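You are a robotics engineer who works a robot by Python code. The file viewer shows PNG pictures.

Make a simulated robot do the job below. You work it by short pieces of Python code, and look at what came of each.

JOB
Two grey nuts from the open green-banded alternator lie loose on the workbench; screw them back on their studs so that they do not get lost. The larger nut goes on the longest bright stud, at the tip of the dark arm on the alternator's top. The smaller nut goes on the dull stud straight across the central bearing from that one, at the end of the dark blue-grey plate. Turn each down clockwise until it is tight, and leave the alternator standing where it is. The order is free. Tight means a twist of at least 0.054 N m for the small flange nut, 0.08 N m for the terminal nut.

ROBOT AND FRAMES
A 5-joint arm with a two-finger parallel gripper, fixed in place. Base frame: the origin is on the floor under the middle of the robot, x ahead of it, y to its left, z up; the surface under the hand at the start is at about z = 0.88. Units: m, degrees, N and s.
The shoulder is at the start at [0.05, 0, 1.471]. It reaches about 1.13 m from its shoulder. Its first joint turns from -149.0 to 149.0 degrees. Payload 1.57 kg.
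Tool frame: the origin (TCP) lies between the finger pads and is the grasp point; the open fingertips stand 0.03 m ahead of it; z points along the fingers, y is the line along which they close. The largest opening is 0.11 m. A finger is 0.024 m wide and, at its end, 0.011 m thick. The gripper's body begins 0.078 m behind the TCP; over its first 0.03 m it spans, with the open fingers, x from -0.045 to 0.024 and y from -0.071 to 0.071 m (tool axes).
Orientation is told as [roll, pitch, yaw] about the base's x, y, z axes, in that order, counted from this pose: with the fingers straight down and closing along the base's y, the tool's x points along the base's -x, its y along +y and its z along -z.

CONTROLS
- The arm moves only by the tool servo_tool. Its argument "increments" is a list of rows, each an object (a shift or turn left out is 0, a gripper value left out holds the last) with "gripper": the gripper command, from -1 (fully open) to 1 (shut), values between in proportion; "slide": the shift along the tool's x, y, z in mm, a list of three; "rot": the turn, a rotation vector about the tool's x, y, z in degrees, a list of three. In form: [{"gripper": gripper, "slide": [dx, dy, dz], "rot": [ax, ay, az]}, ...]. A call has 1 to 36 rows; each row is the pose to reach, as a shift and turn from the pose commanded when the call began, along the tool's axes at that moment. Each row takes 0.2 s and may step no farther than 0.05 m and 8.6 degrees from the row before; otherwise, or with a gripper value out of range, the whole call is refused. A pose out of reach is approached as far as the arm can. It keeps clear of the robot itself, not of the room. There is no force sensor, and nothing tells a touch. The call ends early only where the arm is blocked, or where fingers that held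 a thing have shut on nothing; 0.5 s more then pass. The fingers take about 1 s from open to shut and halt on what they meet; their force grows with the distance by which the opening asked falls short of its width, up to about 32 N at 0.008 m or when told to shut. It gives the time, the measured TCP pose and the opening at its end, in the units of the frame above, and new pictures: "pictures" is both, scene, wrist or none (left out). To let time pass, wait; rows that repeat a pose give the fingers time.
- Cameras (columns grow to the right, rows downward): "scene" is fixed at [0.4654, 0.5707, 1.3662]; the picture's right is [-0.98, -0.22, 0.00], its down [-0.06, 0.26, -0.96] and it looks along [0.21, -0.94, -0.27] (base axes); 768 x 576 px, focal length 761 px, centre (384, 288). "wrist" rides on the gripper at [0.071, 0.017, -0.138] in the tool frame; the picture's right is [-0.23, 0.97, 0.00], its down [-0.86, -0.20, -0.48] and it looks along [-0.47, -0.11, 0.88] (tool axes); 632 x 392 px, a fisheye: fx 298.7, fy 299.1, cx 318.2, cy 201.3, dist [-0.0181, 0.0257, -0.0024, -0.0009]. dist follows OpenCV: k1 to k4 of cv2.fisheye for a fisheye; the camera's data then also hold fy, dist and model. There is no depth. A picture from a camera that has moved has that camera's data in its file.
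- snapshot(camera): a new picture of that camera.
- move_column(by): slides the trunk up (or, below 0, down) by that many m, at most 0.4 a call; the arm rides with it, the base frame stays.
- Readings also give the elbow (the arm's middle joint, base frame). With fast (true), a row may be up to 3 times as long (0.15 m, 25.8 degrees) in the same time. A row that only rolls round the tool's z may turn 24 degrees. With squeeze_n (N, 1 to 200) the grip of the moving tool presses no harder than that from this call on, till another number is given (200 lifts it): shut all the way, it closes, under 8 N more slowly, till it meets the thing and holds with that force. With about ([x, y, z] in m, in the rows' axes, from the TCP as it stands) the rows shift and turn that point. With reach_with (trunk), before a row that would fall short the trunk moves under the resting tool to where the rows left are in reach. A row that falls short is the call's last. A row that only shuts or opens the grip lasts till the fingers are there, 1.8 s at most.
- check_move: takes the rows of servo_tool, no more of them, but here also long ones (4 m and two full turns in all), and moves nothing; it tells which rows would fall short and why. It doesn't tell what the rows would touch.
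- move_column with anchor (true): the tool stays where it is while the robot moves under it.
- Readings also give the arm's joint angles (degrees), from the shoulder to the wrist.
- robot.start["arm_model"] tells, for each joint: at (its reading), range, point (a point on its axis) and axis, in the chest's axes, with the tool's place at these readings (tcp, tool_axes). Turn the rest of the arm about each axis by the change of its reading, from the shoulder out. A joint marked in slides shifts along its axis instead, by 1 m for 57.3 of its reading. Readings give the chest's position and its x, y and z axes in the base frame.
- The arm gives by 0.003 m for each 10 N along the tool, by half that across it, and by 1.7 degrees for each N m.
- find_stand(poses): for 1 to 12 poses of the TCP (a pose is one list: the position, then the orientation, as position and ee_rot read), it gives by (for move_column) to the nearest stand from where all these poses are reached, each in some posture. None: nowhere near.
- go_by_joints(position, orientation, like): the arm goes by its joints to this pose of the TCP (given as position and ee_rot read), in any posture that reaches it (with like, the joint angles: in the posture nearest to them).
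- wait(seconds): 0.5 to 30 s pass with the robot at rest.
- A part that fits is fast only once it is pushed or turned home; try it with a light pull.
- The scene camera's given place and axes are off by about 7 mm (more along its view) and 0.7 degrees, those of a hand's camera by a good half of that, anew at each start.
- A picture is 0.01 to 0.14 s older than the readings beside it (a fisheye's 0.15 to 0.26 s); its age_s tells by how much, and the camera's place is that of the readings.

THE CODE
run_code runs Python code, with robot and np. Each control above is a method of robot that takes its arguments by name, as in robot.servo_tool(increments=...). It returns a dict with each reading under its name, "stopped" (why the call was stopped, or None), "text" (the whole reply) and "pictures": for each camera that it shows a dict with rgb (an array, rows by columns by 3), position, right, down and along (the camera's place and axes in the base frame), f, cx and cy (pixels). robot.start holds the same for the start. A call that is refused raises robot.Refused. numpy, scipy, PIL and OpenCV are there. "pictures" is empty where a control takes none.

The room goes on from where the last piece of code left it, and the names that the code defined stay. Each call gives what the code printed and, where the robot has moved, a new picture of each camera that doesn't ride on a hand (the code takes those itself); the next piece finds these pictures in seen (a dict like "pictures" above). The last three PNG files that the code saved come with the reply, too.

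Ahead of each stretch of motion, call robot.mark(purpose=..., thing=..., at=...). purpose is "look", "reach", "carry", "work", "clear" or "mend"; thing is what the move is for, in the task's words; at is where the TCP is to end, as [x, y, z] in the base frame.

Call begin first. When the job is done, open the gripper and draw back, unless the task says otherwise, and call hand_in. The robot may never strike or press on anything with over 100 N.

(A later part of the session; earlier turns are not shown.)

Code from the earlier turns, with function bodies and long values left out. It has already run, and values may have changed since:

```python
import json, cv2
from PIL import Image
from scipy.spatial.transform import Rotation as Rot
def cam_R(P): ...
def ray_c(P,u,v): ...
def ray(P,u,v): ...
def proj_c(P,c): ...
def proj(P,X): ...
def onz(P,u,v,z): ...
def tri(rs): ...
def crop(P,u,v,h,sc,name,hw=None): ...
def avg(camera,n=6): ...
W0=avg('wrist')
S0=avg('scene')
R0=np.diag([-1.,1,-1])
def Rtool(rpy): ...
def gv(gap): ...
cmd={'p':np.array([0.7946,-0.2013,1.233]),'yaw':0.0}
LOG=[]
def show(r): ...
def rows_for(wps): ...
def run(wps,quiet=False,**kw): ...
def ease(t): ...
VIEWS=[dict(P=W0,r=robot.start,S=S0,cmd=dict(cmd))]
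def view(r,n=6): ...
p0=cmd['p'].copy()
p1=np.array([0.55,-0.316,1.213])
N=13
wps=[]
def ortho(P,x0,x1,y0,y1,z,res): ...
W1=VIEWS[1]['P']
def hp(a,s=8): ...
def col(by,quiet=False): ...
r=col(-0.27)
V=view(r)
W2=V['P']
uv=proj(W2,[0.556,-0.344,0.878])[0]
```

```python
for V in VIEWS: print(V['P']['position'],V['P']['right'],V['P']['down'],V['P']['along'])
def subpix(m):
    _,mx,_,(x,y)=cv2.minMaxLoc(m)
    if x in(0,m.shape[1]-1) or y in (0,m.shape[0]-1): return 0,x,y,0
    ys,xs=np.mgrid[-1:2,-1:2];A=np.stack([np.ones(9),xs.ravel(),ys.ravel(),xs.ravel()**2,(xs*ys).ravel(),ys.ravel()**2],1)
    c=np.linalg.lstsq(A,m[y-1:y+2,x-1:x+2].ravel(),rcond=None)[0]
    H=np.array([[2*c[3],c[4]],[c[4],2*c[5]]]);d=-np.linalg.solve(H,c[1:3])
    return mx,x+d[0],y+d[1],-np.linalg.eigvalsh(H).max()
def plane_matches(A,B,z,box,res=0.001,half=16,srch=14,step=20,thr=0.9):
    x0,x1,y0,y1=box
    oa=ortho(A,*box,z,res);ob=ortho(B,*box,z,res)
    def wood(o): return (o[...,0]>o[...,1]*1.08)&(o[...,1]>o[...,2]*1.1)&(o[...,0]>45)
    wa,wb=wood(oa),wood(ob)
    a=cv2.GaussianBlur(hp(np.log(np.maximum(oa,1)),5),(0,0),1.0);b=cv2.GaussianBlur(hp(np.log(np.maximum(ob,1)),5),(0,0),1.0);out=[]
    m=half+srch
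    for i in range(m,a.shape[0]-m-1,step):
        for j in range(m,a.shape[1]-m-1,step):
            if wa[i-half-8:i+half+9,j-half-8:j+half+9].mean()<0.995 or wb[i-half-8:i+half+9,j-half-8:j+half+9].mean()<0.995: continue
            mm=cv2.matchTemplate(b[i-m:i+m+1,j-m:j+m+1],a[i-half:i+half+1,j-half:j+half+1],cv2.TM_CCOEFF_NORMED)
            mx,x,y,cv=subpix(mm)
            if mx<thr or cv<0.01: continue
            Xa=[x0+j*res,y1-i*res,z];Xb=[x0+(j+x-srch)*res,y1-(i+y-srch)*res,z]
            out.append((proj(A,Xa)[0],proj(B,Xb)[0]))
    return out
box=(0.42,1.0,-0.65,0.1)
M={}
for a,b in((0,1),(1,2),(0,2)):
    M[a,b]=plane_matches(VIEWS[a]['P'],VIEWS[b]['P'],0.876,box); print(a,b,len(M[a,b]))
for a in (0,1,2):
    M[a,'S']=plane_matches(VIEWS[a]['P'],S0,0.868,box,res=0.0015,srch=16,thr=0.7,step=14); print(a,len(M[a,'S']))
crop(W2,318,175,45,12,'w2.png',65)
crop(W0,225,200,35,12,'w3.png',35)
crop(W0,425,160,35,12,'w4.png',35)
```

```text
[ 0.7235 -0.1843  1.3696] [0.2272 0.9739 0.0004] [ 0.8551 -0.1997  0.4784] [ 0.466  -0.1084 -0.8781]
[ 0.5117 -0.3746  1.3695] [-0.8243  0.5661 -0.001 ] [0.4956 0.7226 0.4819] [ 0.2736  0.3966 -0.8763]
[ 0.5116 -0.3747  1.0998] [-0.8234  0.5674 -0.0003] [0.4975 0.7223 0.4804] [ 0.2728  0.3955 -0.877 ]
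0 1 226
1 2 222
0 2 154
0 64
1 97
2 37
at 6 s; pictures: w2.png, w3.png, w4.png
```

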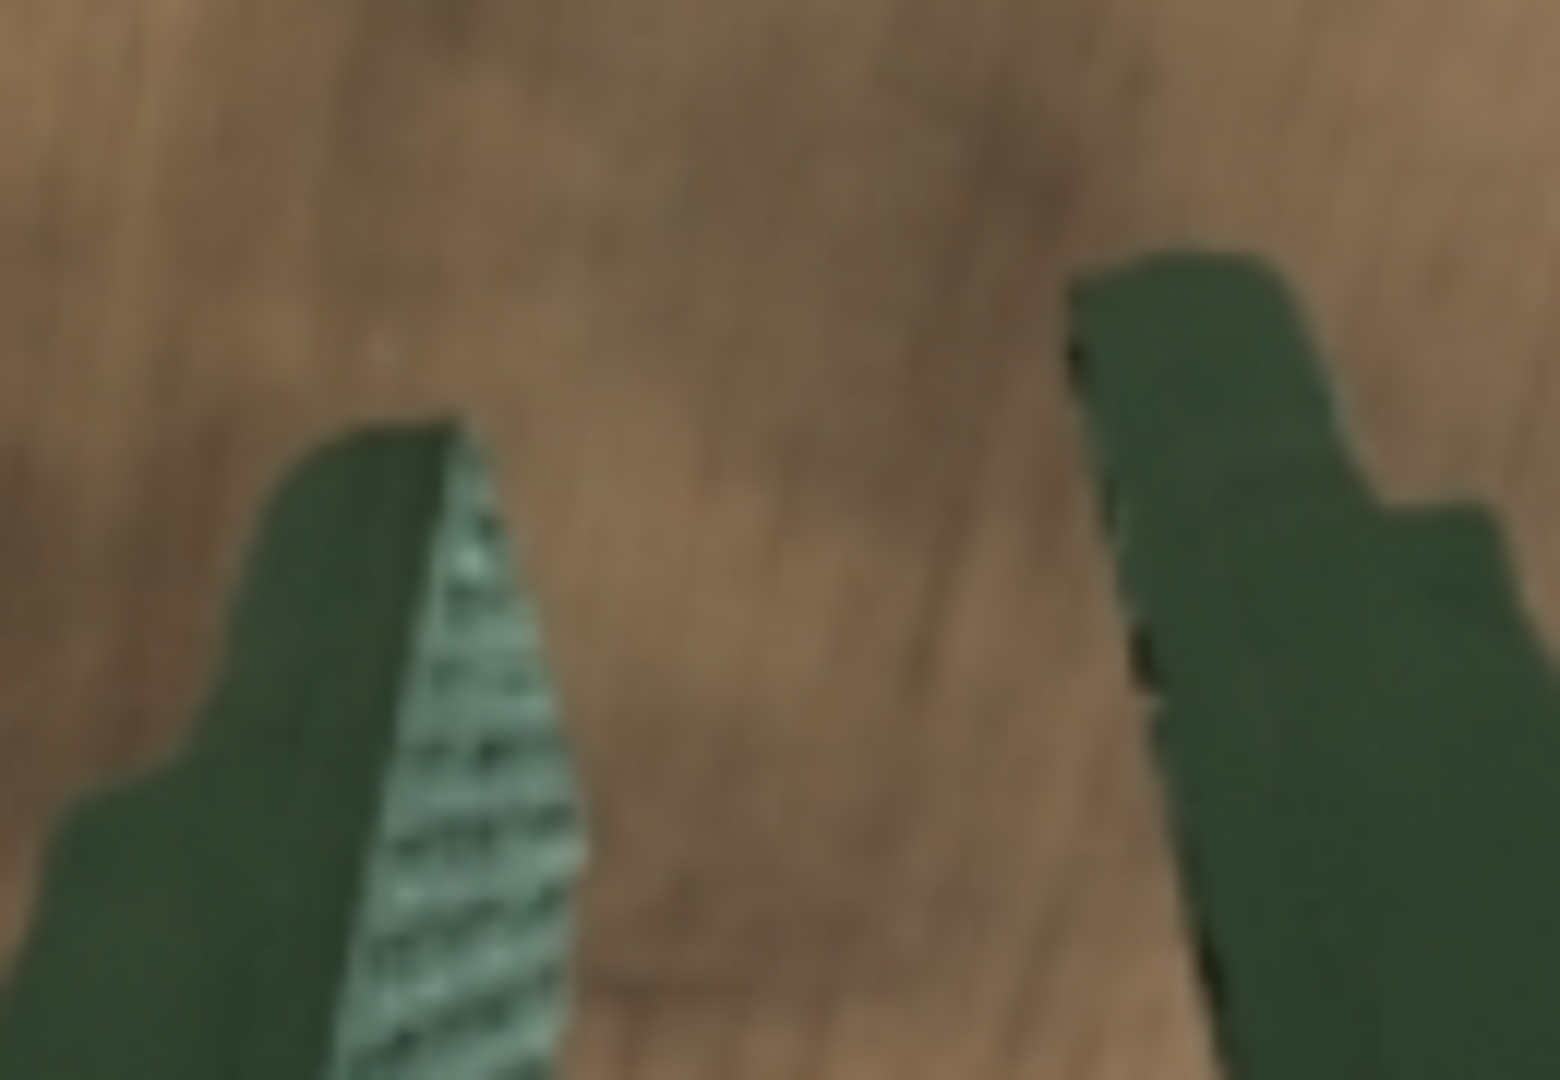

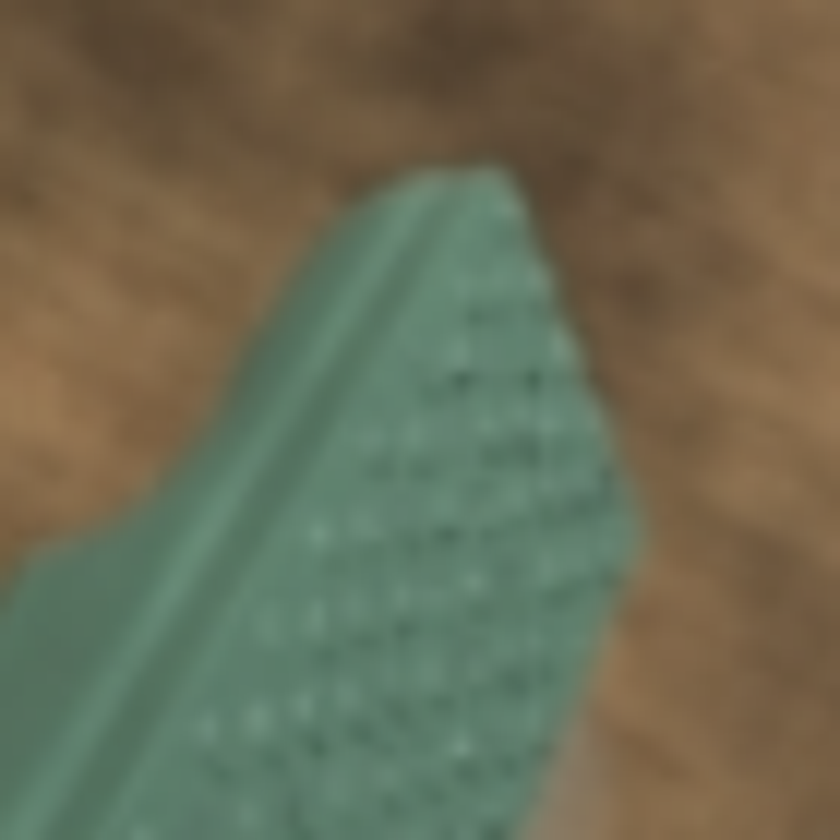

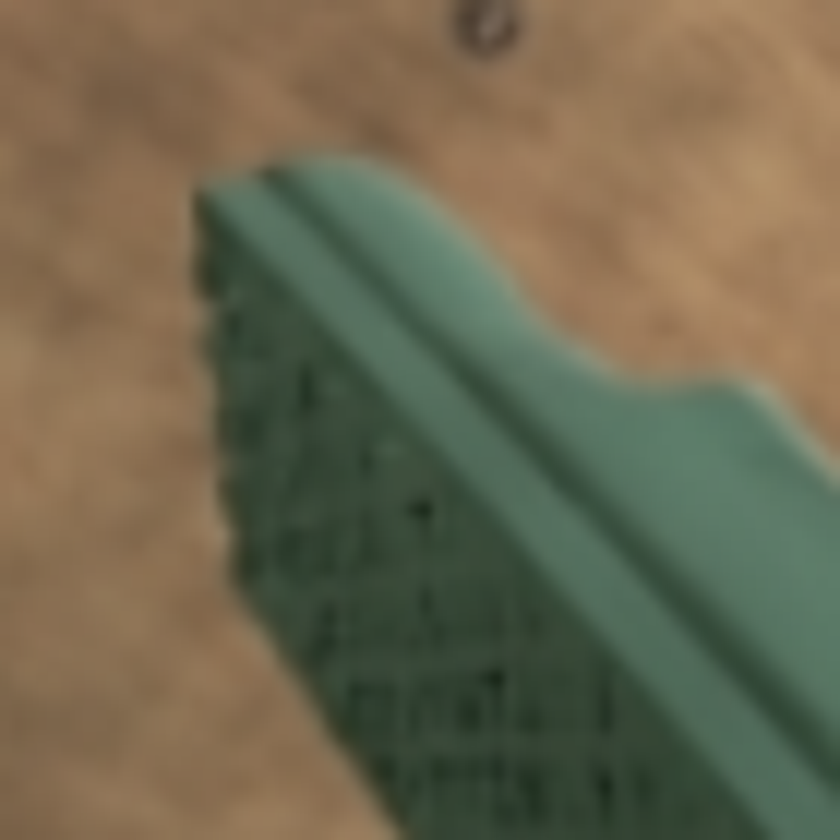

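```python
from scipy.optimize import least_squares
def rays_c(P,uv):
    uv=np.atleast_2d(uv)
    if P.get('model')=='fisheye':
        xd=(uv[:,0]-P['cx'])/P['f']; yd=(uv[:,1]-P['cy'])/P['fy']; td=np.hypot(xd,yd); t=td.copy(); k=P['dist']
        for _ in range(20): t=td/(1+k[0]*t**2+k[1]*t**4+k[2]*t**6+k[3]*t**8)
        s=np.sin(t)/np.maximum(td,1e-12); d=np.stack([xd*s,yd*s,np.cos(t)],1)
    else: d=np.stack([(uv[:,0]-P['cx'])/P['f'],(uv[:,1]-P['cy'])/P['f'],np.ones(len(uv))],1)
    return d/np.linalg.norm(d,axis=1)[:,None]
HE_t0=np.array([0.0713,0.0172,-0.1365]); HE_R0=Rot.from_matrix(R0.T@cam_R(W0)).as_matrix()
SC_t0=S0['position'].copy(); SC_R0=Rot.from_matrix(cam_R(S0)).as_matrix()
def withpose(P,t,R):
    Q=dict(P);Q['position']=t;Q['right'],Q['down'],Q['along']=R.T;return Q
rv=lambda v:Rot.from_rotvec(np.radians(v)).as_matrix()
FING=[((1,-0.055),(231.6,178.3)),((-1,-0.055),(243.7,209.9)),((1,0.055),(405.5,140.1)),((-1,0.055),(408.8,173.7)),((1,-0.0147),(291.5,163.8)),((-1,-0.0147),(301.8,198.7)),((1,0.0147),(341.3,152.7))]
PTS={}
def unpack(x,n):
    C={'ht':HE_t0+x[0:3]/1e3,'hR':rv(x[3:6])@HE_R0,'z':0.876+x[12]/1e3,'hw':0.011+x[13]/1e3,'tipz':0.03+x[14]/1e3,'dg':x[15]/1e3}
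    C['S']=withpose(S0,SC_t0+x[6:9]/1e3,rv(x[9:12])@SC_R0)
    for i in range(n):
        r=VIEWS[i]['r'];d=x[16+6*i:22+6*i]
        R=rv(d[3:])@Rtool(r['ee_rot']);t=np.array(r['position'])+d[:3]/1e3
        C[i]=withpose(VIEWS[i]['P'],t+R@C['ht'],R@C['hR']);C['T',i]=(t,R)
    return C
def resid(x,n,Ms,detail=False):
    C=unpack(x,n);out={}
    out['prior']=np.r_[x[0:3]/3,x[3:6]/0.4,x[6:9]/7,x[9:12]/0.7,x[12]/10,x[13]/1,x[14]/0.5,x[15]/0.4]
    out['pose']=(x[16:].reshape(-1,6)/[0.3,0.3,0.3,0.08,0.08,0.1]).ravel()
    for (a,b),(da,ub) in Ms.items():
        d=da@cam_R(C[a]).T;o=C[a]['position'];X=o+d*((C['z']-o[2])/d[:,2])[:,None]
        out[a,b]=((proj(C[b],X)-ub)/(1.0 if b=='S' else 0.5)).ravel()
    X=np.array([[s*C['hw'],y+np.sign(y)*C['dg'],C['tipz']] for (s,y),_ in FING])
    out['fing']=((proj_c(W0,(X-C['ht'])@C['hR'])-np.array([u for _,u in FING]))/0.5).ravel()
    for k,obs in PTS.items():
        X,_=tri([ray(C[v],*u) for v,u in obs.items()])
        out[k]=np.concatenate([(proj(C[v],X)[0]-u)/0.4 for v,u in obs.items()])
    return out if detail else np.concatenate(list(out.values()))
def calib(verbose=True):
    global C,xs
    n=len(VIEWS);Ms={k:(rays_c(VIEWS[k[0]]['P'],np.array([m[0] for m in v])),np.array([m[1] for m in v])) for k,v in M.items() if len(v)}
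    s=least_squares(resid,np.zeros(16+6*n),args=(n,Ms),loss='soft_l1',f_scale=1.5,diff_step=None);xs=s.x;C=unpack(xs,n)
    sd=np.sqrt(np.diag(np.linalg.inv(s.jac.T@s.jac)))
    if verbose:
        print(xs[:16]);print(sd[:16]);print(xs[16:].reshape(-1,6))
        print({k:round(float(np.sqrt(np.mean(v**2))),2) for k,v in resid(xs,n,Ms,True).items()})
    print('table',C['z'],'ht',C['ht'])
calib()
for a,b in((0,1),(1,2),(0,2)): M[a,b]=plane_matches(C[a],C[b],C['z'],box,srch=4)
for a in (0,1,2): M[a,'S']=plane_matches(C[a],C['S'],C['z'],box,res=0.0015,srch=5,thr=0.75,step=14)
calib()
```

```text
[ 0.8426 -2.3789 -2.7251 -0.2513  0.148   0.1076  7.3727 -1.8416  3.8508 -0.2837  0.2415  0.032  -0.2925  0.8306  0.0825  0.4632]
[0.4902 0.2838 1.0326 0.0589 0.0586 0.1317 2.5305 1.5696 1.69   0.0643 0.0802 0.1386 1.1472 0.1992 0.499  0.2427]
[[ 0.1905  0.0803  0.0656  0.0345  0.0526  0.103 ]
 [ 0.2782 -0.1082 -0.3037 -0.0044 -0.0154 -0.1285]
 [-1.2426  0.0295  0.1969  0.0386 -0.0201  0.0333]]
{'prior': 0.61, 'pose': 1.15, (0, 1): 0.12, (1, 2): 0.15, (0, 2): 0.17, (0, 'S'): 0.18, (1, 'S'): 0.13, (2, 'S'): 0.1, 'fing': 1.07}
table 0.8757074809389709 ht [ 0.0721  0.0148 -0.1392]
code8:19: RuntimeWarning: Mean of empty slice.
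  if wa[i-half-8:i+half+9,j-half-8:j+half+9].mean()<0.995 or wb[i-half-8:i+half+9,j-half-8:j+half+9].mean()<0.995: continue
numpy/_core/_methods.py:144: RuntimeWarning: invalid value encountered in scalar divide
  ret = ret.dtype.type(ret / rcount)
[ 0.8489 -2.3621 -2.7098 -0.2484  0.1438  0.11    7.1075 -1.9154  3.9427 -0.2782  0.2327  0.0414 -0.2481  0.8297  0.0825  0.4599]
[0.4901 0.2811 1.033  0.0582 0.0588 0.1313 2.4657 1.5148 1.5604 0.0588 0.0641 0.1374 1.1512 0.1991 0.4989 0.2431]
[[ 0.216   0.0891  0.0566  0.0347  0.0613  0.0961]
 [ 0.2498 -0.1087 -0.3252 -0.0034 -0.016  -0.1292]
 [-1.2647  0.0217  0.2244  0.0453 -0.0213  0.0375]]
{'prior': 0.6, 'pose': 1.18, (0, 1): 0.12, (1, 2): 0.17, (0, 2): 0.16, (0, 'S'): 0.07, (1, 'S'): 0.19, (2, 'S'): 0.06, 'fing': 1.07}
table 0.8757518839461313 ht [ 0.0721  0.0148 -0.1392]
at 6 s; pictures: none, as the robot has not moved
```

```python
import warnings; warnings.filterwarnings('ignore')
XA,e=tri([ray(C['S'],470.9,462.75),ray(C[2],289.7,120.9)]);print(XA,e)
for n,sp,wp in [('long',(239.2,323.2),(208+835/7-.5,1045/7-.5)),('longbase',(239.9,350.7),(208+835/7-.5,975/7-.5)),('dull',(339.6,330.2),(208+365/7-.5,360/7-.5)),('dullbase',(339.9,349.7),(208+375/7-.5,358/7-.5)),('bearing',(293.5,338.2),(208+603/7-.5,650/7-.5)),('conn',(255.3,336),(208+580/7-.5,1025/7-.5)),('blob',(345.5,346.6),(208+238/7-.5,403/7-.5))]:
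    print(n,tri([ray(C['S'],*sp),ray(C[0],*wp)]))
def orthoimg(P,X,h=0.012,res=0.00003,name=None,gain=1.6):
    o=ortho(P,X[0]-h,X[0]+h,X[1]-h,X[1]+h,X[2],res); o=np.clip(o*gain,0,255).astype(np.uint8).copy()
    c=int(round(h/res)); cv2.drawMarker(o,(c,c),(255,0,0),cv2.MARKER_CROSS,30,1)
    if name: Image.fromarray(o).save(name)
    return o
def drawhex(o,af,ang,res=0.00003,circ=()):
    c=o.shape[0]/2;a=np.radians(ang+30+60*np.arange(6));R=af/np.sqrt(3)/res
    cv2.polylines(o,[np.stack([c+R*np.cos(a),c-R*np.sin(a)],1).round().astype(np.int32)],True,(0,255,255),1)
    for d in circ: cv2.circle(o,(int(c),int(c)),int(d/2/res),(255,255,0),1)
    return o
o=orthoimg(C[2],XA,name='o.png')
```

```text
[ 0.5588 -0.3465  0.883 ] [np.float64(5.7434456162097925e-06), np.float64(5.743445616291027e-06)]
long (array([ 0.8122, -0.1977,  1.1042]), [np.float64(0.0004529732381455464), np.float64(0.0004529732381454675)])
longbase (array([ 0.8123, -0.1966,  1.0715]), [np.float64(0.0005700940770624397), np.float64(0.0005700940770624386)])
dull (array([ 0.7064, -0.2368,  1.0915]), [np.float64(0.000660224233741509), np.float64(0.0006602242337416637)])
dullbase (array([ 0.7061, -0.2394,  1.0668]), [np.float64(0.0002973517413620685), np.float64(0.00029735174136210377)])
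bearing (array([ 0.7548, -0.2167,  1.0846]), [np.float64(0.0002207967820942839), np.float64(0.00022079678209423073)])
conn (array([ 0.8092, -0.2349,  1.0769]), [np.float64(0.00024325369633814936), np.float64(0.00024325369633862985)])
blob (array([ 0.7059, -0.2615,  1.063 ]), [np.float64(0.00012738531892280804), np.float64(0.00012738531892260996)])
at 6 s; pictures: o.png
```

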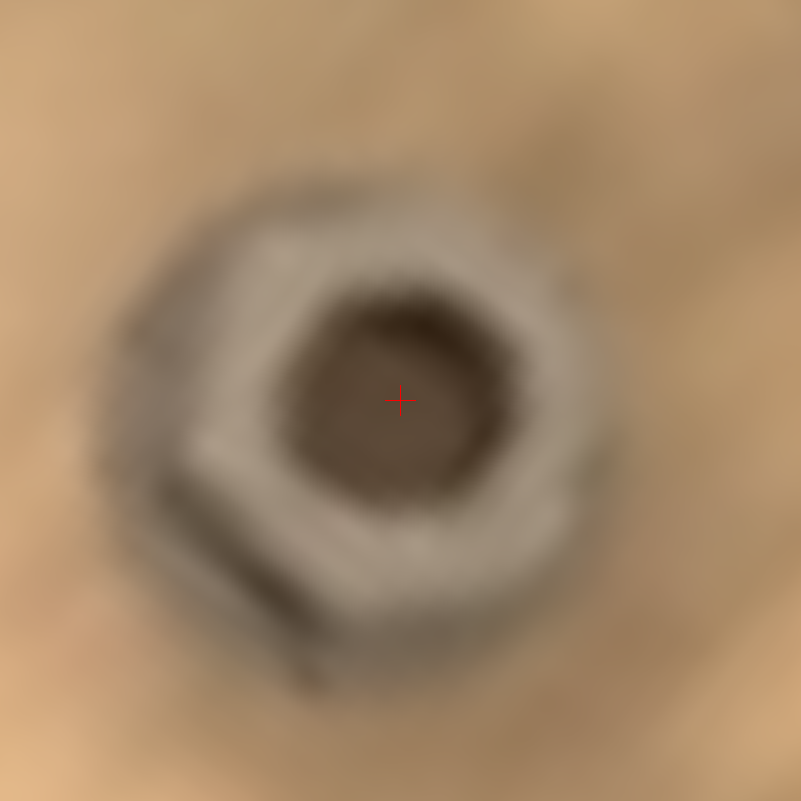

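```python
def line(p1,yaw1,N,g=None,**kw):
    p0=cmd['p'].copy();y0=cmd['yaw'];p1=np.array([p1[0],p1[1],p0[2]])
    return run([(p0+(p1-p0)*ease(i/N),y0+(yaw1-y0)*ease(i/N),g) for i in range(1,N+1)],**kw)
robot.mark(purpose='reach',thing='larger nut',at=[0.5595,-0.346,0.909])
d=XA-C['T',2][0]
r=line(cmd['p']+d,75,3,g=gv(0.022))
V=view(r)
def addview(others,box=box,scene=False,verbose=True):
    i=len(VIEWS)-1
    Cn=unpack(np.r_[xs,np.zeros(16+6*len(VIEWS)-len(xs))],len(VIEWS))
    for a in others: M[a,i]=plane_matches(Cn[a],Cn[i],Cn['z'],box,srch=6); print(a,i,len(M[a,i]))
    calib(verbose)
addview([0,1,2])
print(C['T',3][0])
o=orthoimg(C[3],XA);Image.fromarray(drawhex(o,0.0118,45,circ=[0.007])).save('o.png')
```

```text
t 7.9 p [0.5591, -0.3468, 0.9641] rot [-0.2, 0.2, 75.1] gap 0.0217 j [34.2, 0.0, 0.0, 5.4, 0.0, -89.8, -109.3] chest [0.0002, 0.0002, 1.201] stop None
0 3 160
1 3 232
2 3 216
[ 0.9283 -2.5376 -2.4855 -0.2712  0.0976  0.0682  6.5147 -5.5902  4.0119 -0.2743  0.2374  0.1069  1.7634  0.8245  0.0847  0.4299]
[0.4789 0.2583 1.018  0.0478 0.0584 0.127  2.4131 1.8394 1.5444 0.0585 0.0638 0.1334 1.2525 0.2002 0.4989 0.2364]
[[ 0.0592 -0.0145  0.1332  0.0173  0.1995  0.1023]
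 [ 0.3748 -0.0917 -0.1684 -0.0125 -0.0174 -0.0854]
 [-1.1534  0.2622  1.5172  0.0181 -0.0214  0.0825]
 [ 0.063  -0.1169 -0.9923  0.1169 -0.0011 -0.0548]]
{'prior': 0.62, 'pose': 1.66, (0, 1): 0.09, (1, 2): 0.17, (0, 2): 0.15, (0, 'S'): 0.07, (1, 'S'): 0.19, (2, 'S'): 0.06, (0, 3): 0.18, (1, 3): 0.17, (2, 3): 0.11, 'fing': 1.09}
table 0.8777634127387733 ht [ 0.0722  0.0147 -0.139 ]
[ 0.5592 -0.3469  0.9631]
at 8 s; pictures: scene, o.png
```

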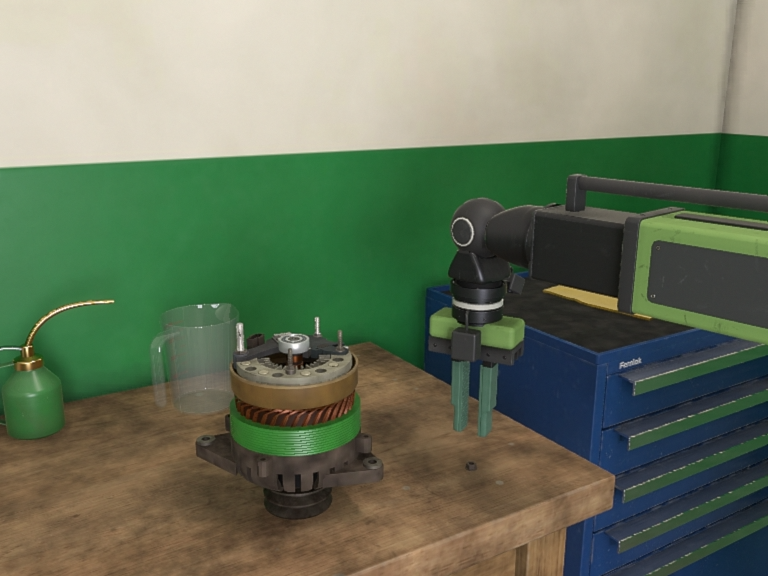

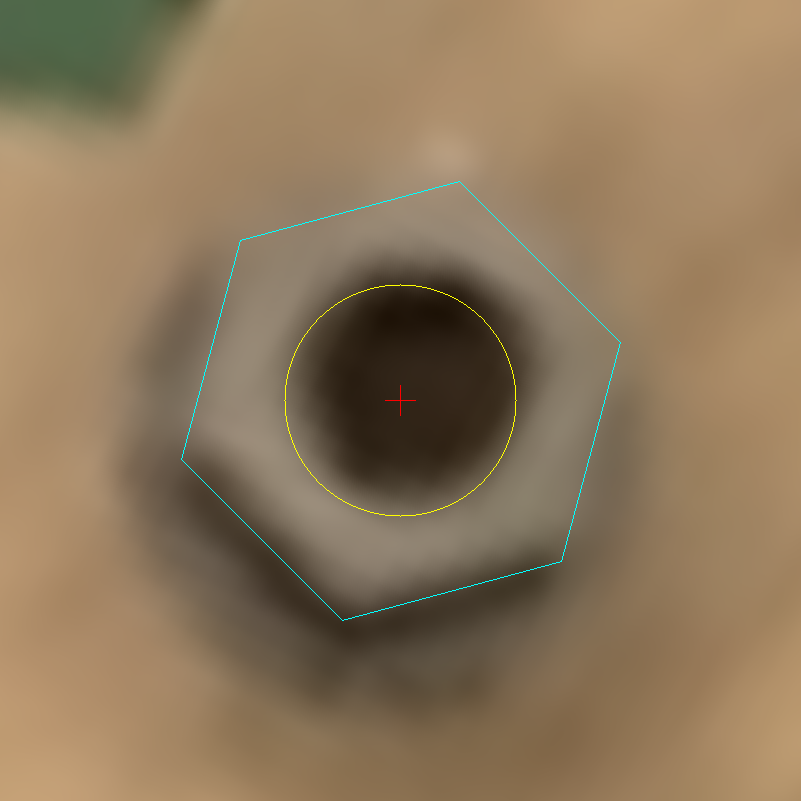

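```python
ps=[robot.snapshot(camera='wrist') for _ in range(3)]
print([ (p['pictures']['wrist']['age_s'],p['pictures']['wrist']['position']) for p in ps], ps[0].keys())
a=VIEWS[3]['P']['fl'].mean(2)
for p in ps:
    b=p['pictures']['wrist']['rgb'].mean(2); print(cv2.phaseCorrelate(a[10:140,100:420].copy(),b[10:140,100:420].copy()),np.std(a-b))
# relative pose 2 vs 3 from texture alone
def relfit(a,b,intr=False):
    m=M[a,b];ua=np.array([x[0] for x in m]);ub=np.array([x[1] for x in m])
    def f(x):
        d=rays_c(C[a],ua)@cam_R(C[a]).T;o=C[a]['position'];X=o+d*((C['z']-o[2])/d[:,2])[:,None]
        return (proj(withpose(C[b],C[b]['position']+x[:3]/1e3,rv(x[3:])@cam_R(C[b])),X)-ub).ravel()
    s=least_squares(f,np.zeros(6));return s.x,np.std(s.fun)
print(relfit(2,3),relfit(1,2),relfit(1,3))
for i in range(4): print(C['T',i][0],VIEWS[i]['cmd'],VIEWS[i]['r']['position'])
ims=[crop(VIEWS[i]['S'],473,430,45,8,None,32) for i in (2,3)]
for im,i in zip(ims,(2,3)):
    t,R=C['T',i];g=VIEWS[i]['r']['finger_gap']/2
    pts=np.array([[x,s*(g+y),0.03] for x in(-.012,.012) for s in(-1,1) for y in(0,.011)])@R.T+t
    from PIL import ImageDraw
    dr=ImageDraw.Draw(im)
    for u,v in proj(C['S'],pts):
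        x=(u+.5-441)*8;y=(v+.5-385)*8;dr.ellipse((x-2,y-2,x+2,y+2),fill='red')
Image.fromarray(np.hstack([np.array(i) for i in ims])).save('s.png')
```

```text
[(0.173, array([ 0.5241, -0.4116,  1.1003])), (0.173, array([ 0.5241, -0.4116,  1.1003])), (0.173, array([ 0.5241, -0.4116,  1.1003]))] dict_keys(['stopped', 'text', 'taken', 'pictures'])
((0.016651996290534044, 0.4767545235316817), 0.9975678738093439) 1.5406896298374837
((0.006678238758382804, 0.4815752099395638), 1.0039046758148686) 0.9845448801476583
((0.01812378447814922, 0.5048338960365584), 0.9984263980233219) 0.7948237151567692
(array([-0.0292,  0.0182, -0.0618, -0.0029, -0.0098, -0.0013]), np.float64(0.05221383654845545)) (array([-0.0437, -0.0643,  0.0395,  0.014 , -0.002 ,  0.0036]), np.float64(0.08283358799273638)) (array([-0.0228, -0.0285, -0.0183,  0.0075, -0.0061, -0.0005]), np.float64(0.08676958116129233))
[ 0.7951 -0.2014  1.2334] {'p': array([ 0.7946, -0.2013,  1.233 ]), 'yaw': 0.0} [0.795, -0.2014, 1.2333]
[ 0.555  -0.314   1.2334] {'p': array([ 0.5541, -0.3141,  1.233 ]), 'yaw': 68.82111970869367} [0.5546, -0.3139, 1.2336]
[ 0.5534 -0.3143  0.9648] {'p': array([ 0.5541, -0.3141,  0.963 ]), 'yaw': 68.82111970869367} [0.5546, -0.3146, 0.9633]
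[ 0.5592 -0.3469  0.9631] {'p': array([ 0.5596, -0.346 ,  0.963 ]), 'yaw': 75.0} [0.5591, -0.3468, 0.9641]
at 8 s; pictures: s.png
```

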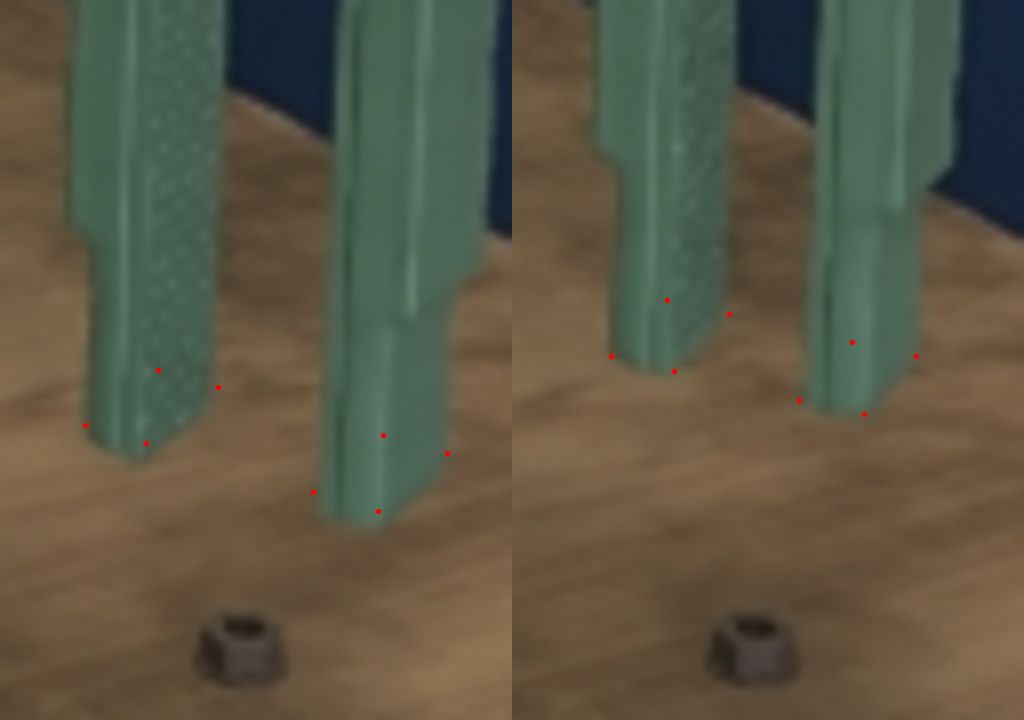

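```python
LOOSE={2:[0.5,0.5,6,0.08,0.08,0.1],1:[1.0,1.0,0.3,0.1,0.1,0.3],3:[0.6,0.8,0.3,0.1,0.1,0.2]}
_old=resid
def resid(x,n,Ms,detail=False):
    out=_old(x,n,Ms,True)
    sg=np.array([LOOSE.get(i,[0.35,0.35,0.35,0.1,0.1,0.1]) for i in range(n)])
    out['pose']=(x[16:].reshape(-1,6)/sg).ravel()
    return out if detail else np.concatenate(list(out.values()))
C3old=C[3];uvA3=proj(C3old,XA+[20*0.00003,22*0.00003,0])[0]
calib()
XA,e=tri([ray(C['S'],470.9,462.75),ray(C[2],289.7,120.9),ray(C[3],*uvA3)]);print(XA,e,C['T',3][0])
```

```text
[ 0.8373 -2.767  -2.1307 -0.2961  0.0853 -0.0177  6.4783 -8.2784  3.6565 -0.2753  0.2367  0.1473  2.9324  0.8092  0.0785  0.3519]
[0.4902 0.278  1.0251 0.0544 0.0662 0.1357 2.5055 1.4889 1.5571 0.0587 0.064  0.1433 1.126  0.2053 0.4979 0.2377]
[[ 0.0335 -0.138   0.0892 -0.0031  0.2643  0.0475]
 [ 0.921  -0.1561  0.0205 -0.0026 -0.0002 -0.1211]
 [-0.8159  0.3499  2.4942  0.0208 -0.0182  0.0486]
 [ 0.4107  0.0697 -0.1026  0.1185 -0.0114 -0.0871]]
{'prior': 0.63, 'pose': 0.77, (0, 1): 0.08, (1, 2): 0.17, (0, 2): 0.15, (0, 'S'): 0.07, (1, 'S'): 0.19, (2, 'S'): 0.06, (0, 3): 0.17, (1, 3): 0.17, (2, 3): 0.1, 'fing': 1.16}
table 0.8789324093538196 ht [ 0.0721  0.0144 -0.1386]
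[ 0.5593 -0.3462  0.8861] [np.float64(6.995224687730566e-05), np.float64(0.0001147509495157771), np.float64(0.00017134555379997164)] [ 0.5595 -0.3467  0.964 ]
at 8 s; pictures: none, as the robot has not moved
```

```python
robot.mark(purpose='reach',thing='larger nut',at=[0.5595,-0.346,0.912])
r=col(-0.052)
r=robot.wait(seconds=0.5);show(r)
V=view(r); addview([1,2,3],box=(0.42,0.8,-0.6,-0.15))
XA,e=tri([ray(C['S'],470.9,462.75),ray(C[2],289.7,120.9),ray(C[3],*uvA3)]);print(XA,e,C['T',4][0])
o=orthoimg(C[4],XA);Image.fromarray(drawhex(o,0.0118,45,circ=[0.007])).save('o.png')
crop(V['P'],318,175,45,10,'w2.png',65)
crop(V['S'],471,455,30,12,'s.png',35)
```

```text
t 9.0 p [0.5591, -0.3459, 0.9121] rot [-0.2, 0.2, 75.0] gap 0.0217 j [34.2, 0.0, 0.0, 5.4, -0.1, -89.8, -109.3] chest [-0.0012, -0.0001, 1.1485] stop None
t 9.5 p [0.5591, -0.3459, 0.9124] rot [-0.2, 0.2, 75.0] gap 0.0217 j [34.2, 0.0, 0.0, 5.4, -0.1, -89.8, -109.3] chest [-0.0012, -0.0001, 1.1488] stop None
1 4 93
2 4 93
3 4 101
[ 0.8376 -2.7385 -2.1488 -0.2856  0.089  -0.0141  6.9914 -8.6214  3.6656 -0.2755  0.2361  0.1113  3.2792  0.812   0.0816  0.3589]
[0.4782 0.2636 1.014  0.0498 0.0598 0.1317 2.4791 1.3319 1.5485 0.0586 0.064  0.1388 1.063  0.2052 0.4982 0.2346]
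[[-0.0192 -0.167   0.0758  0.0061  0.2695  0.0129]
 [ 0.8659  0.0707  0.0318  0.0083  0.0091 -0.1534]
 [-0.8718  0.5909  2.67    0.0304 -0.0107  0.0177]
 [ 0.3176  0.3335  0.0736  0.1261 -0.0036 -0.1183]
 [ 0.0908 -0.1252 -0.2676 -0.0303 -0.0453  0.0799]]
{'prior': 0.65, 'pose': 0.77, (0, 1): 0.08, (1, 2): 0.17, (0, 2): 0.15, (0, 'S'): 0.07, (1, 'S'): 0.19, (2, 'S'): 0.06, (0, 3): 0.17, (1, 3): 0.17, (2, 3): 0.1, (1, 4): 0.27, (2, 4): 0.17, (3, 4): 0.16, 'fing': 1.15}
table 0.8792791976952666 ht [ 0.0721  0.0145 -0.1386]
[ 0.5592 -0.346   0.8864] [np.float64(7.012109584751456e-05), np.float64(0.0001116392068389354), np.float64(0.00016804056371886683)] [ 0.5592 -0.346   0.9121]
at 10 s; pictures: scene, o.png, w2.png, s.png
```

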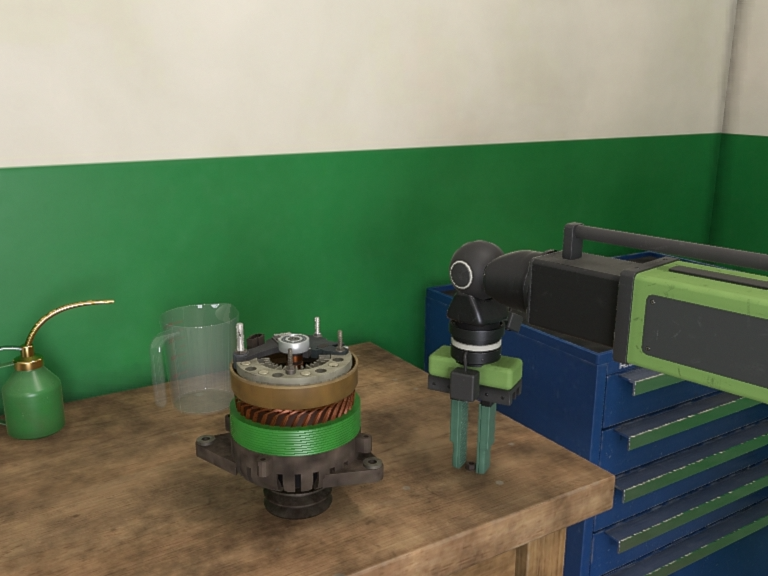

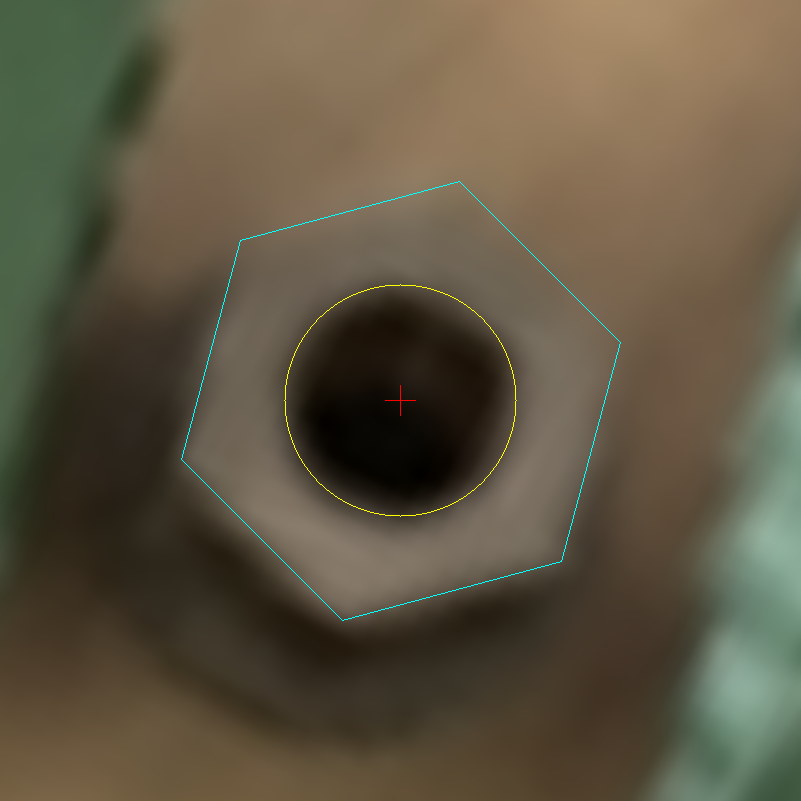

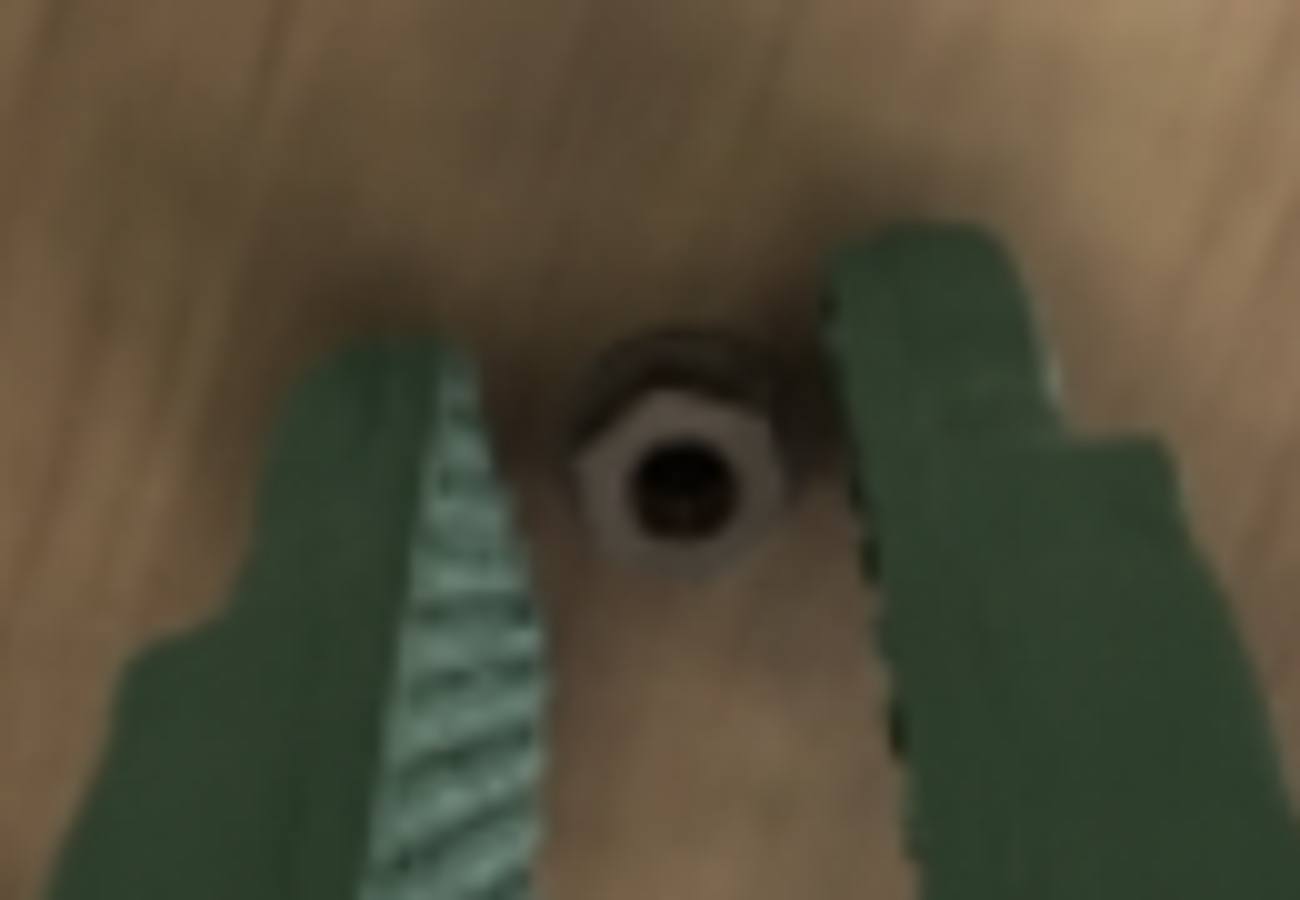

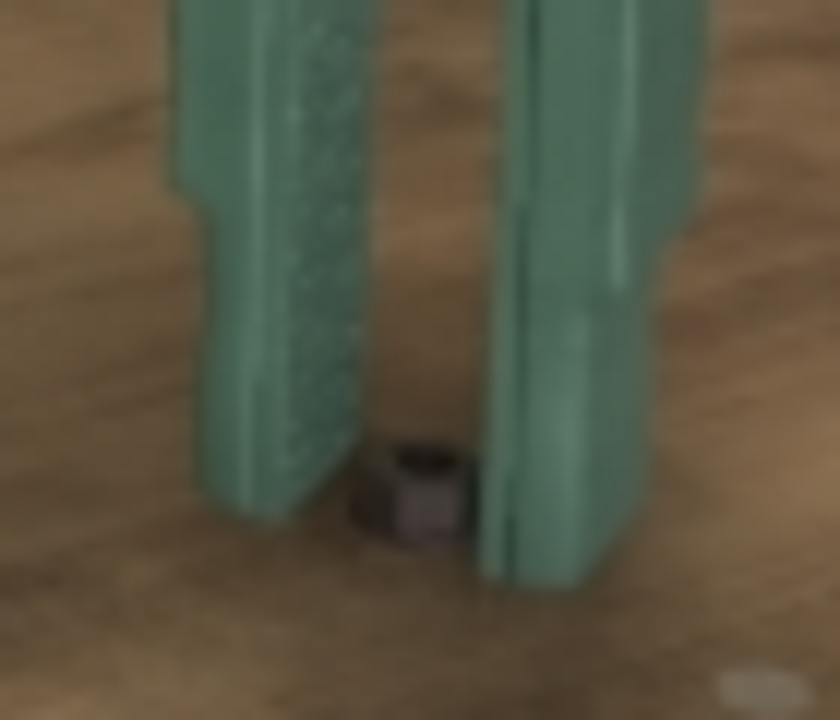

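```python
def grip(g,n=1,**kw): return run([(cmd['p'],cmd['yaw'],g)]*n,**kw)
r=grip(1,squeeze_n=20); print(r['text'])
Wg=avg('wrist');Sg=avg('scene')
crop(Wg,318,175,45,10,'w2.png',65)
crop(Sg,471,455,30,12,'s.png',35)
```

```text
t 10.2 p [0.5589, -0.3459, 0.9124] rot [-0.2, 0.2, 75.0] gap 0.0115 j [34.2, 0.0, 0.0, 5.4, -0.1, -89.8, -109.3] chest [-0.0012, -0.0001, 1.1488] stop None
clock: 10.2
position: [0.5589, -0.3459, 0.9124]
ee_rot: [-0.2, 0.2, 75.0]
finger_gap: 0.0115
joint angles: [34.2, 0.0, 0.0, 5.4, -0.1, -89.8, -109.3]
elbow: [0.4756, -0.2879, 1.1499]
joints allow a turn about the tool's z of: [280.0, -60.0]
trunk travel left (down, up): [-0.644, 0.326]
chest position: [-0.0012, -0.0001, 1.1488]
chest axes: [[1.0, 0.0, 0.0001], [0.0, 1.0, 0.0], [-0.0001, 0.0, 1.0]]
at 10 s; pictures: scene, w2.png, s.png
```

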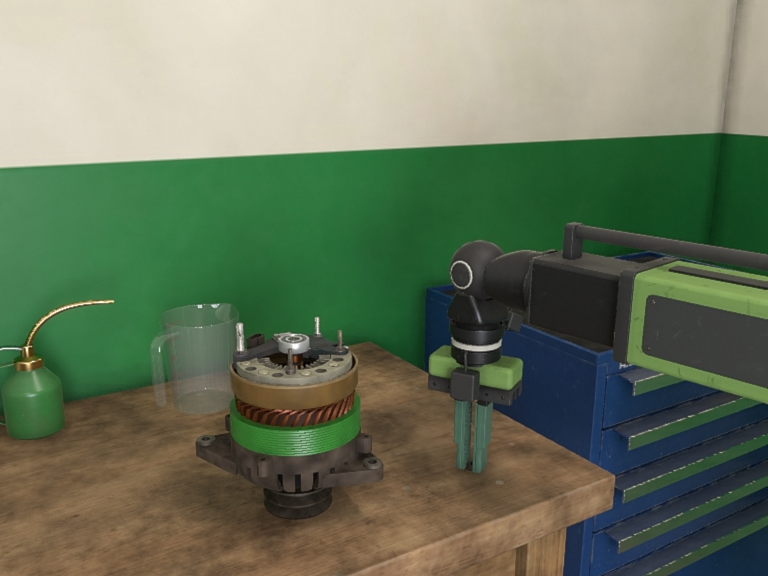

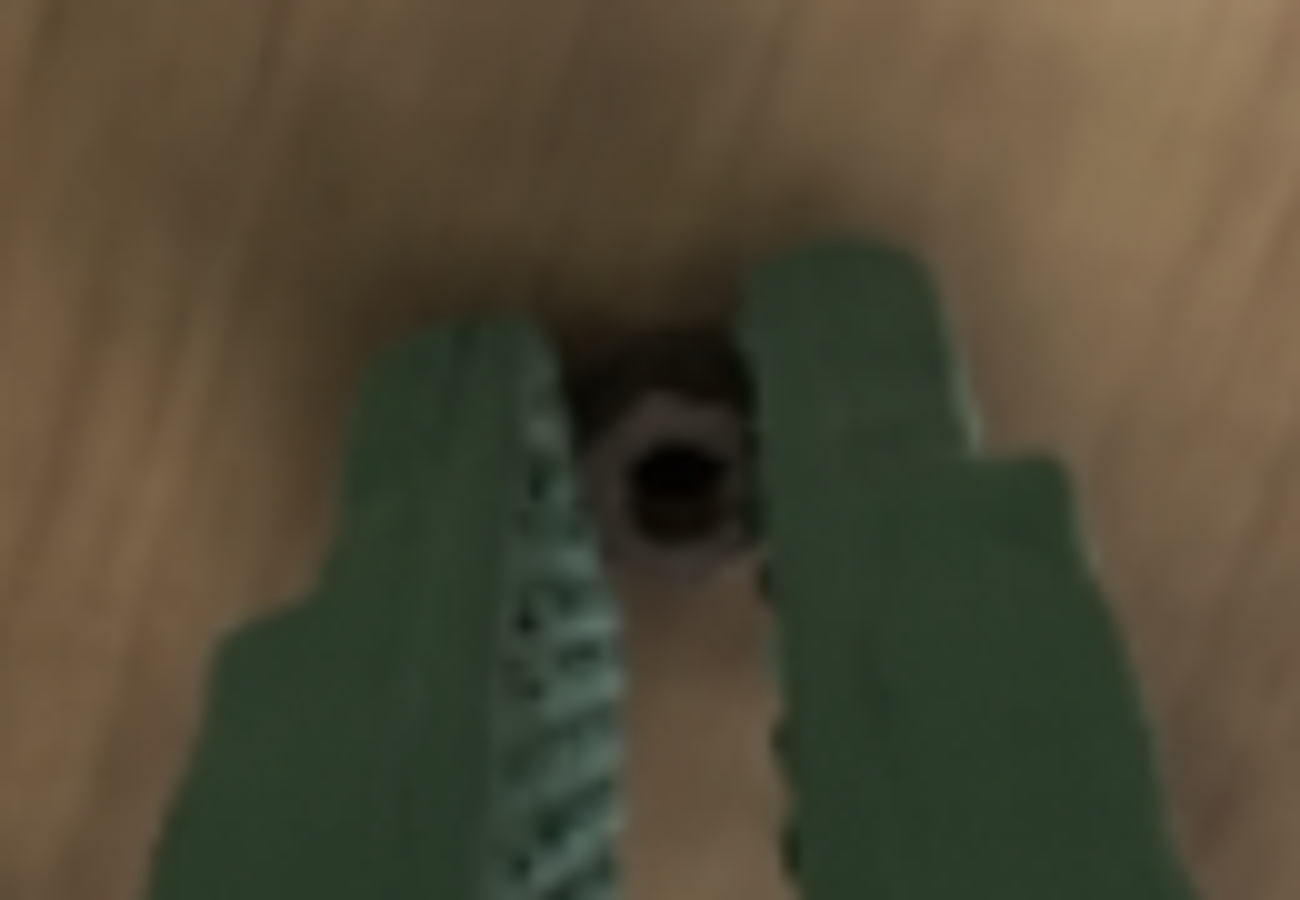

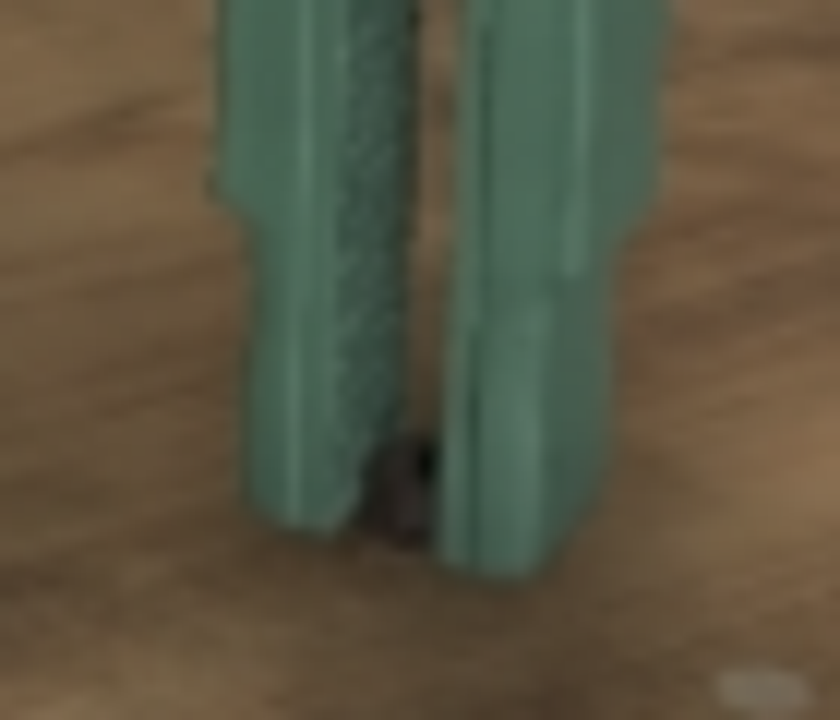

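```python
OBS={'long':{'S':(239.2,323.2),0:(208+835/7-.5,1045/7-.5)},'longbase':{'S':(239.9,350.7),0:(208+835/7-.5,975/7-.5)},'dull':{'S':(339.6,330.2),0:(208+365/7-.5,360/7-.5)},'dullbase':{'S':(339.9,349.7),0:(208+375/7-.5,358/7-.5)},'bearing':{'S':(293.5,338.2),0:(208+603/7-.5,650/7-.5)},'conn':{'S':(255.3,336),0:(208+580/7-.5,1025/7-.5)}}
def pt(k): return tri([ray(C[v],*u) for v,u in OBS[k].items()])
for k in OBS: print(k,pt(k))
XL=pt('long')[0]; XL[:2]=(XL[:2]+pt('longbase')[0][:2])/2
robot.mark(purpose='carry',thing='larger nut',at=[float(XL[0]),float(XL[1]),float(XL[2]+0.033)])
r=col(0.258)
assert 0.0105<r['finger_gap']<0.0125
r=line(XL,150,14)
r=robot.wait(seconds=0.5);show(r)
V=view(r)
Image.fromarray(V['P']['rgb']).resize((1264,784),Image.LANCZOS).save('w.png')
crop(V['P'],318,165,45,10,'w2.png',65)
crop(V['S'],240,315,50,9,'s.png',50)
```

```text
long (array([ 0.8107, -0.198 ,  1.106 ]), [np.float64(0.0001244979384852484), np.float64(0.00012449793848532482)])
longbase (array([ 0.8108, -0.1969,  1.0735]), [np.float64(0.0002734878572509975), np.float64(0.000273487857251036)])
dull (array([ 0.7058, -0.237 ,  1.0932]), [np.float64(0.0009958408294189294), np.float64(0.0009958408294189142)])
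dullbase (array([ 0.7055, -0.2395,  1.0688]), [np.float64(1.5366744793250702e-05), np.float64(1.536674479327955e-05)])
bearing (array([ 0.7538, -0.2169,  1.0865]), [np.float64(0.00012019732146457966), np.float64(0.0001201973214651129)])
conn (array([ 0.8077, -0.2349,  1.0788]), [np.float64(5.5774751542843385e-05), np.float64(5.577475154302762e-05)])
t 13.6 p [0.56, -0.3458, 1.1698] rot [-0.2, 0.2, 75.0] gap 0.0114 j [34.2, 0.0, 0.0, 5.4, 0.0, -89.8, -109.2] chest [-0.0, 0.0005, 1.4073] stop None
t 16.9 p [0.8101, -0.1975, 1.1702] rot [-0.2, -0.3, 150.0] gap 0.0114 j [14.7, 0.0, 0.0, 15.2, 0.3, -90.1, -164.7] chest [0.0001, 0.0005, 1.4071] stop None
t 17.4 p [0.8101, -0.1974, 1.1702] rot [-0.2, -0.3, 150.0] gap 0.0114 j [14.7, 0.0, 0.0, 15.2, 0.3, -90.1, -164.7] chest [0.0001, 0.0005, 1.4071] stop None
at 17 s; pictures: scene, w.png, w2.png, s.png
```

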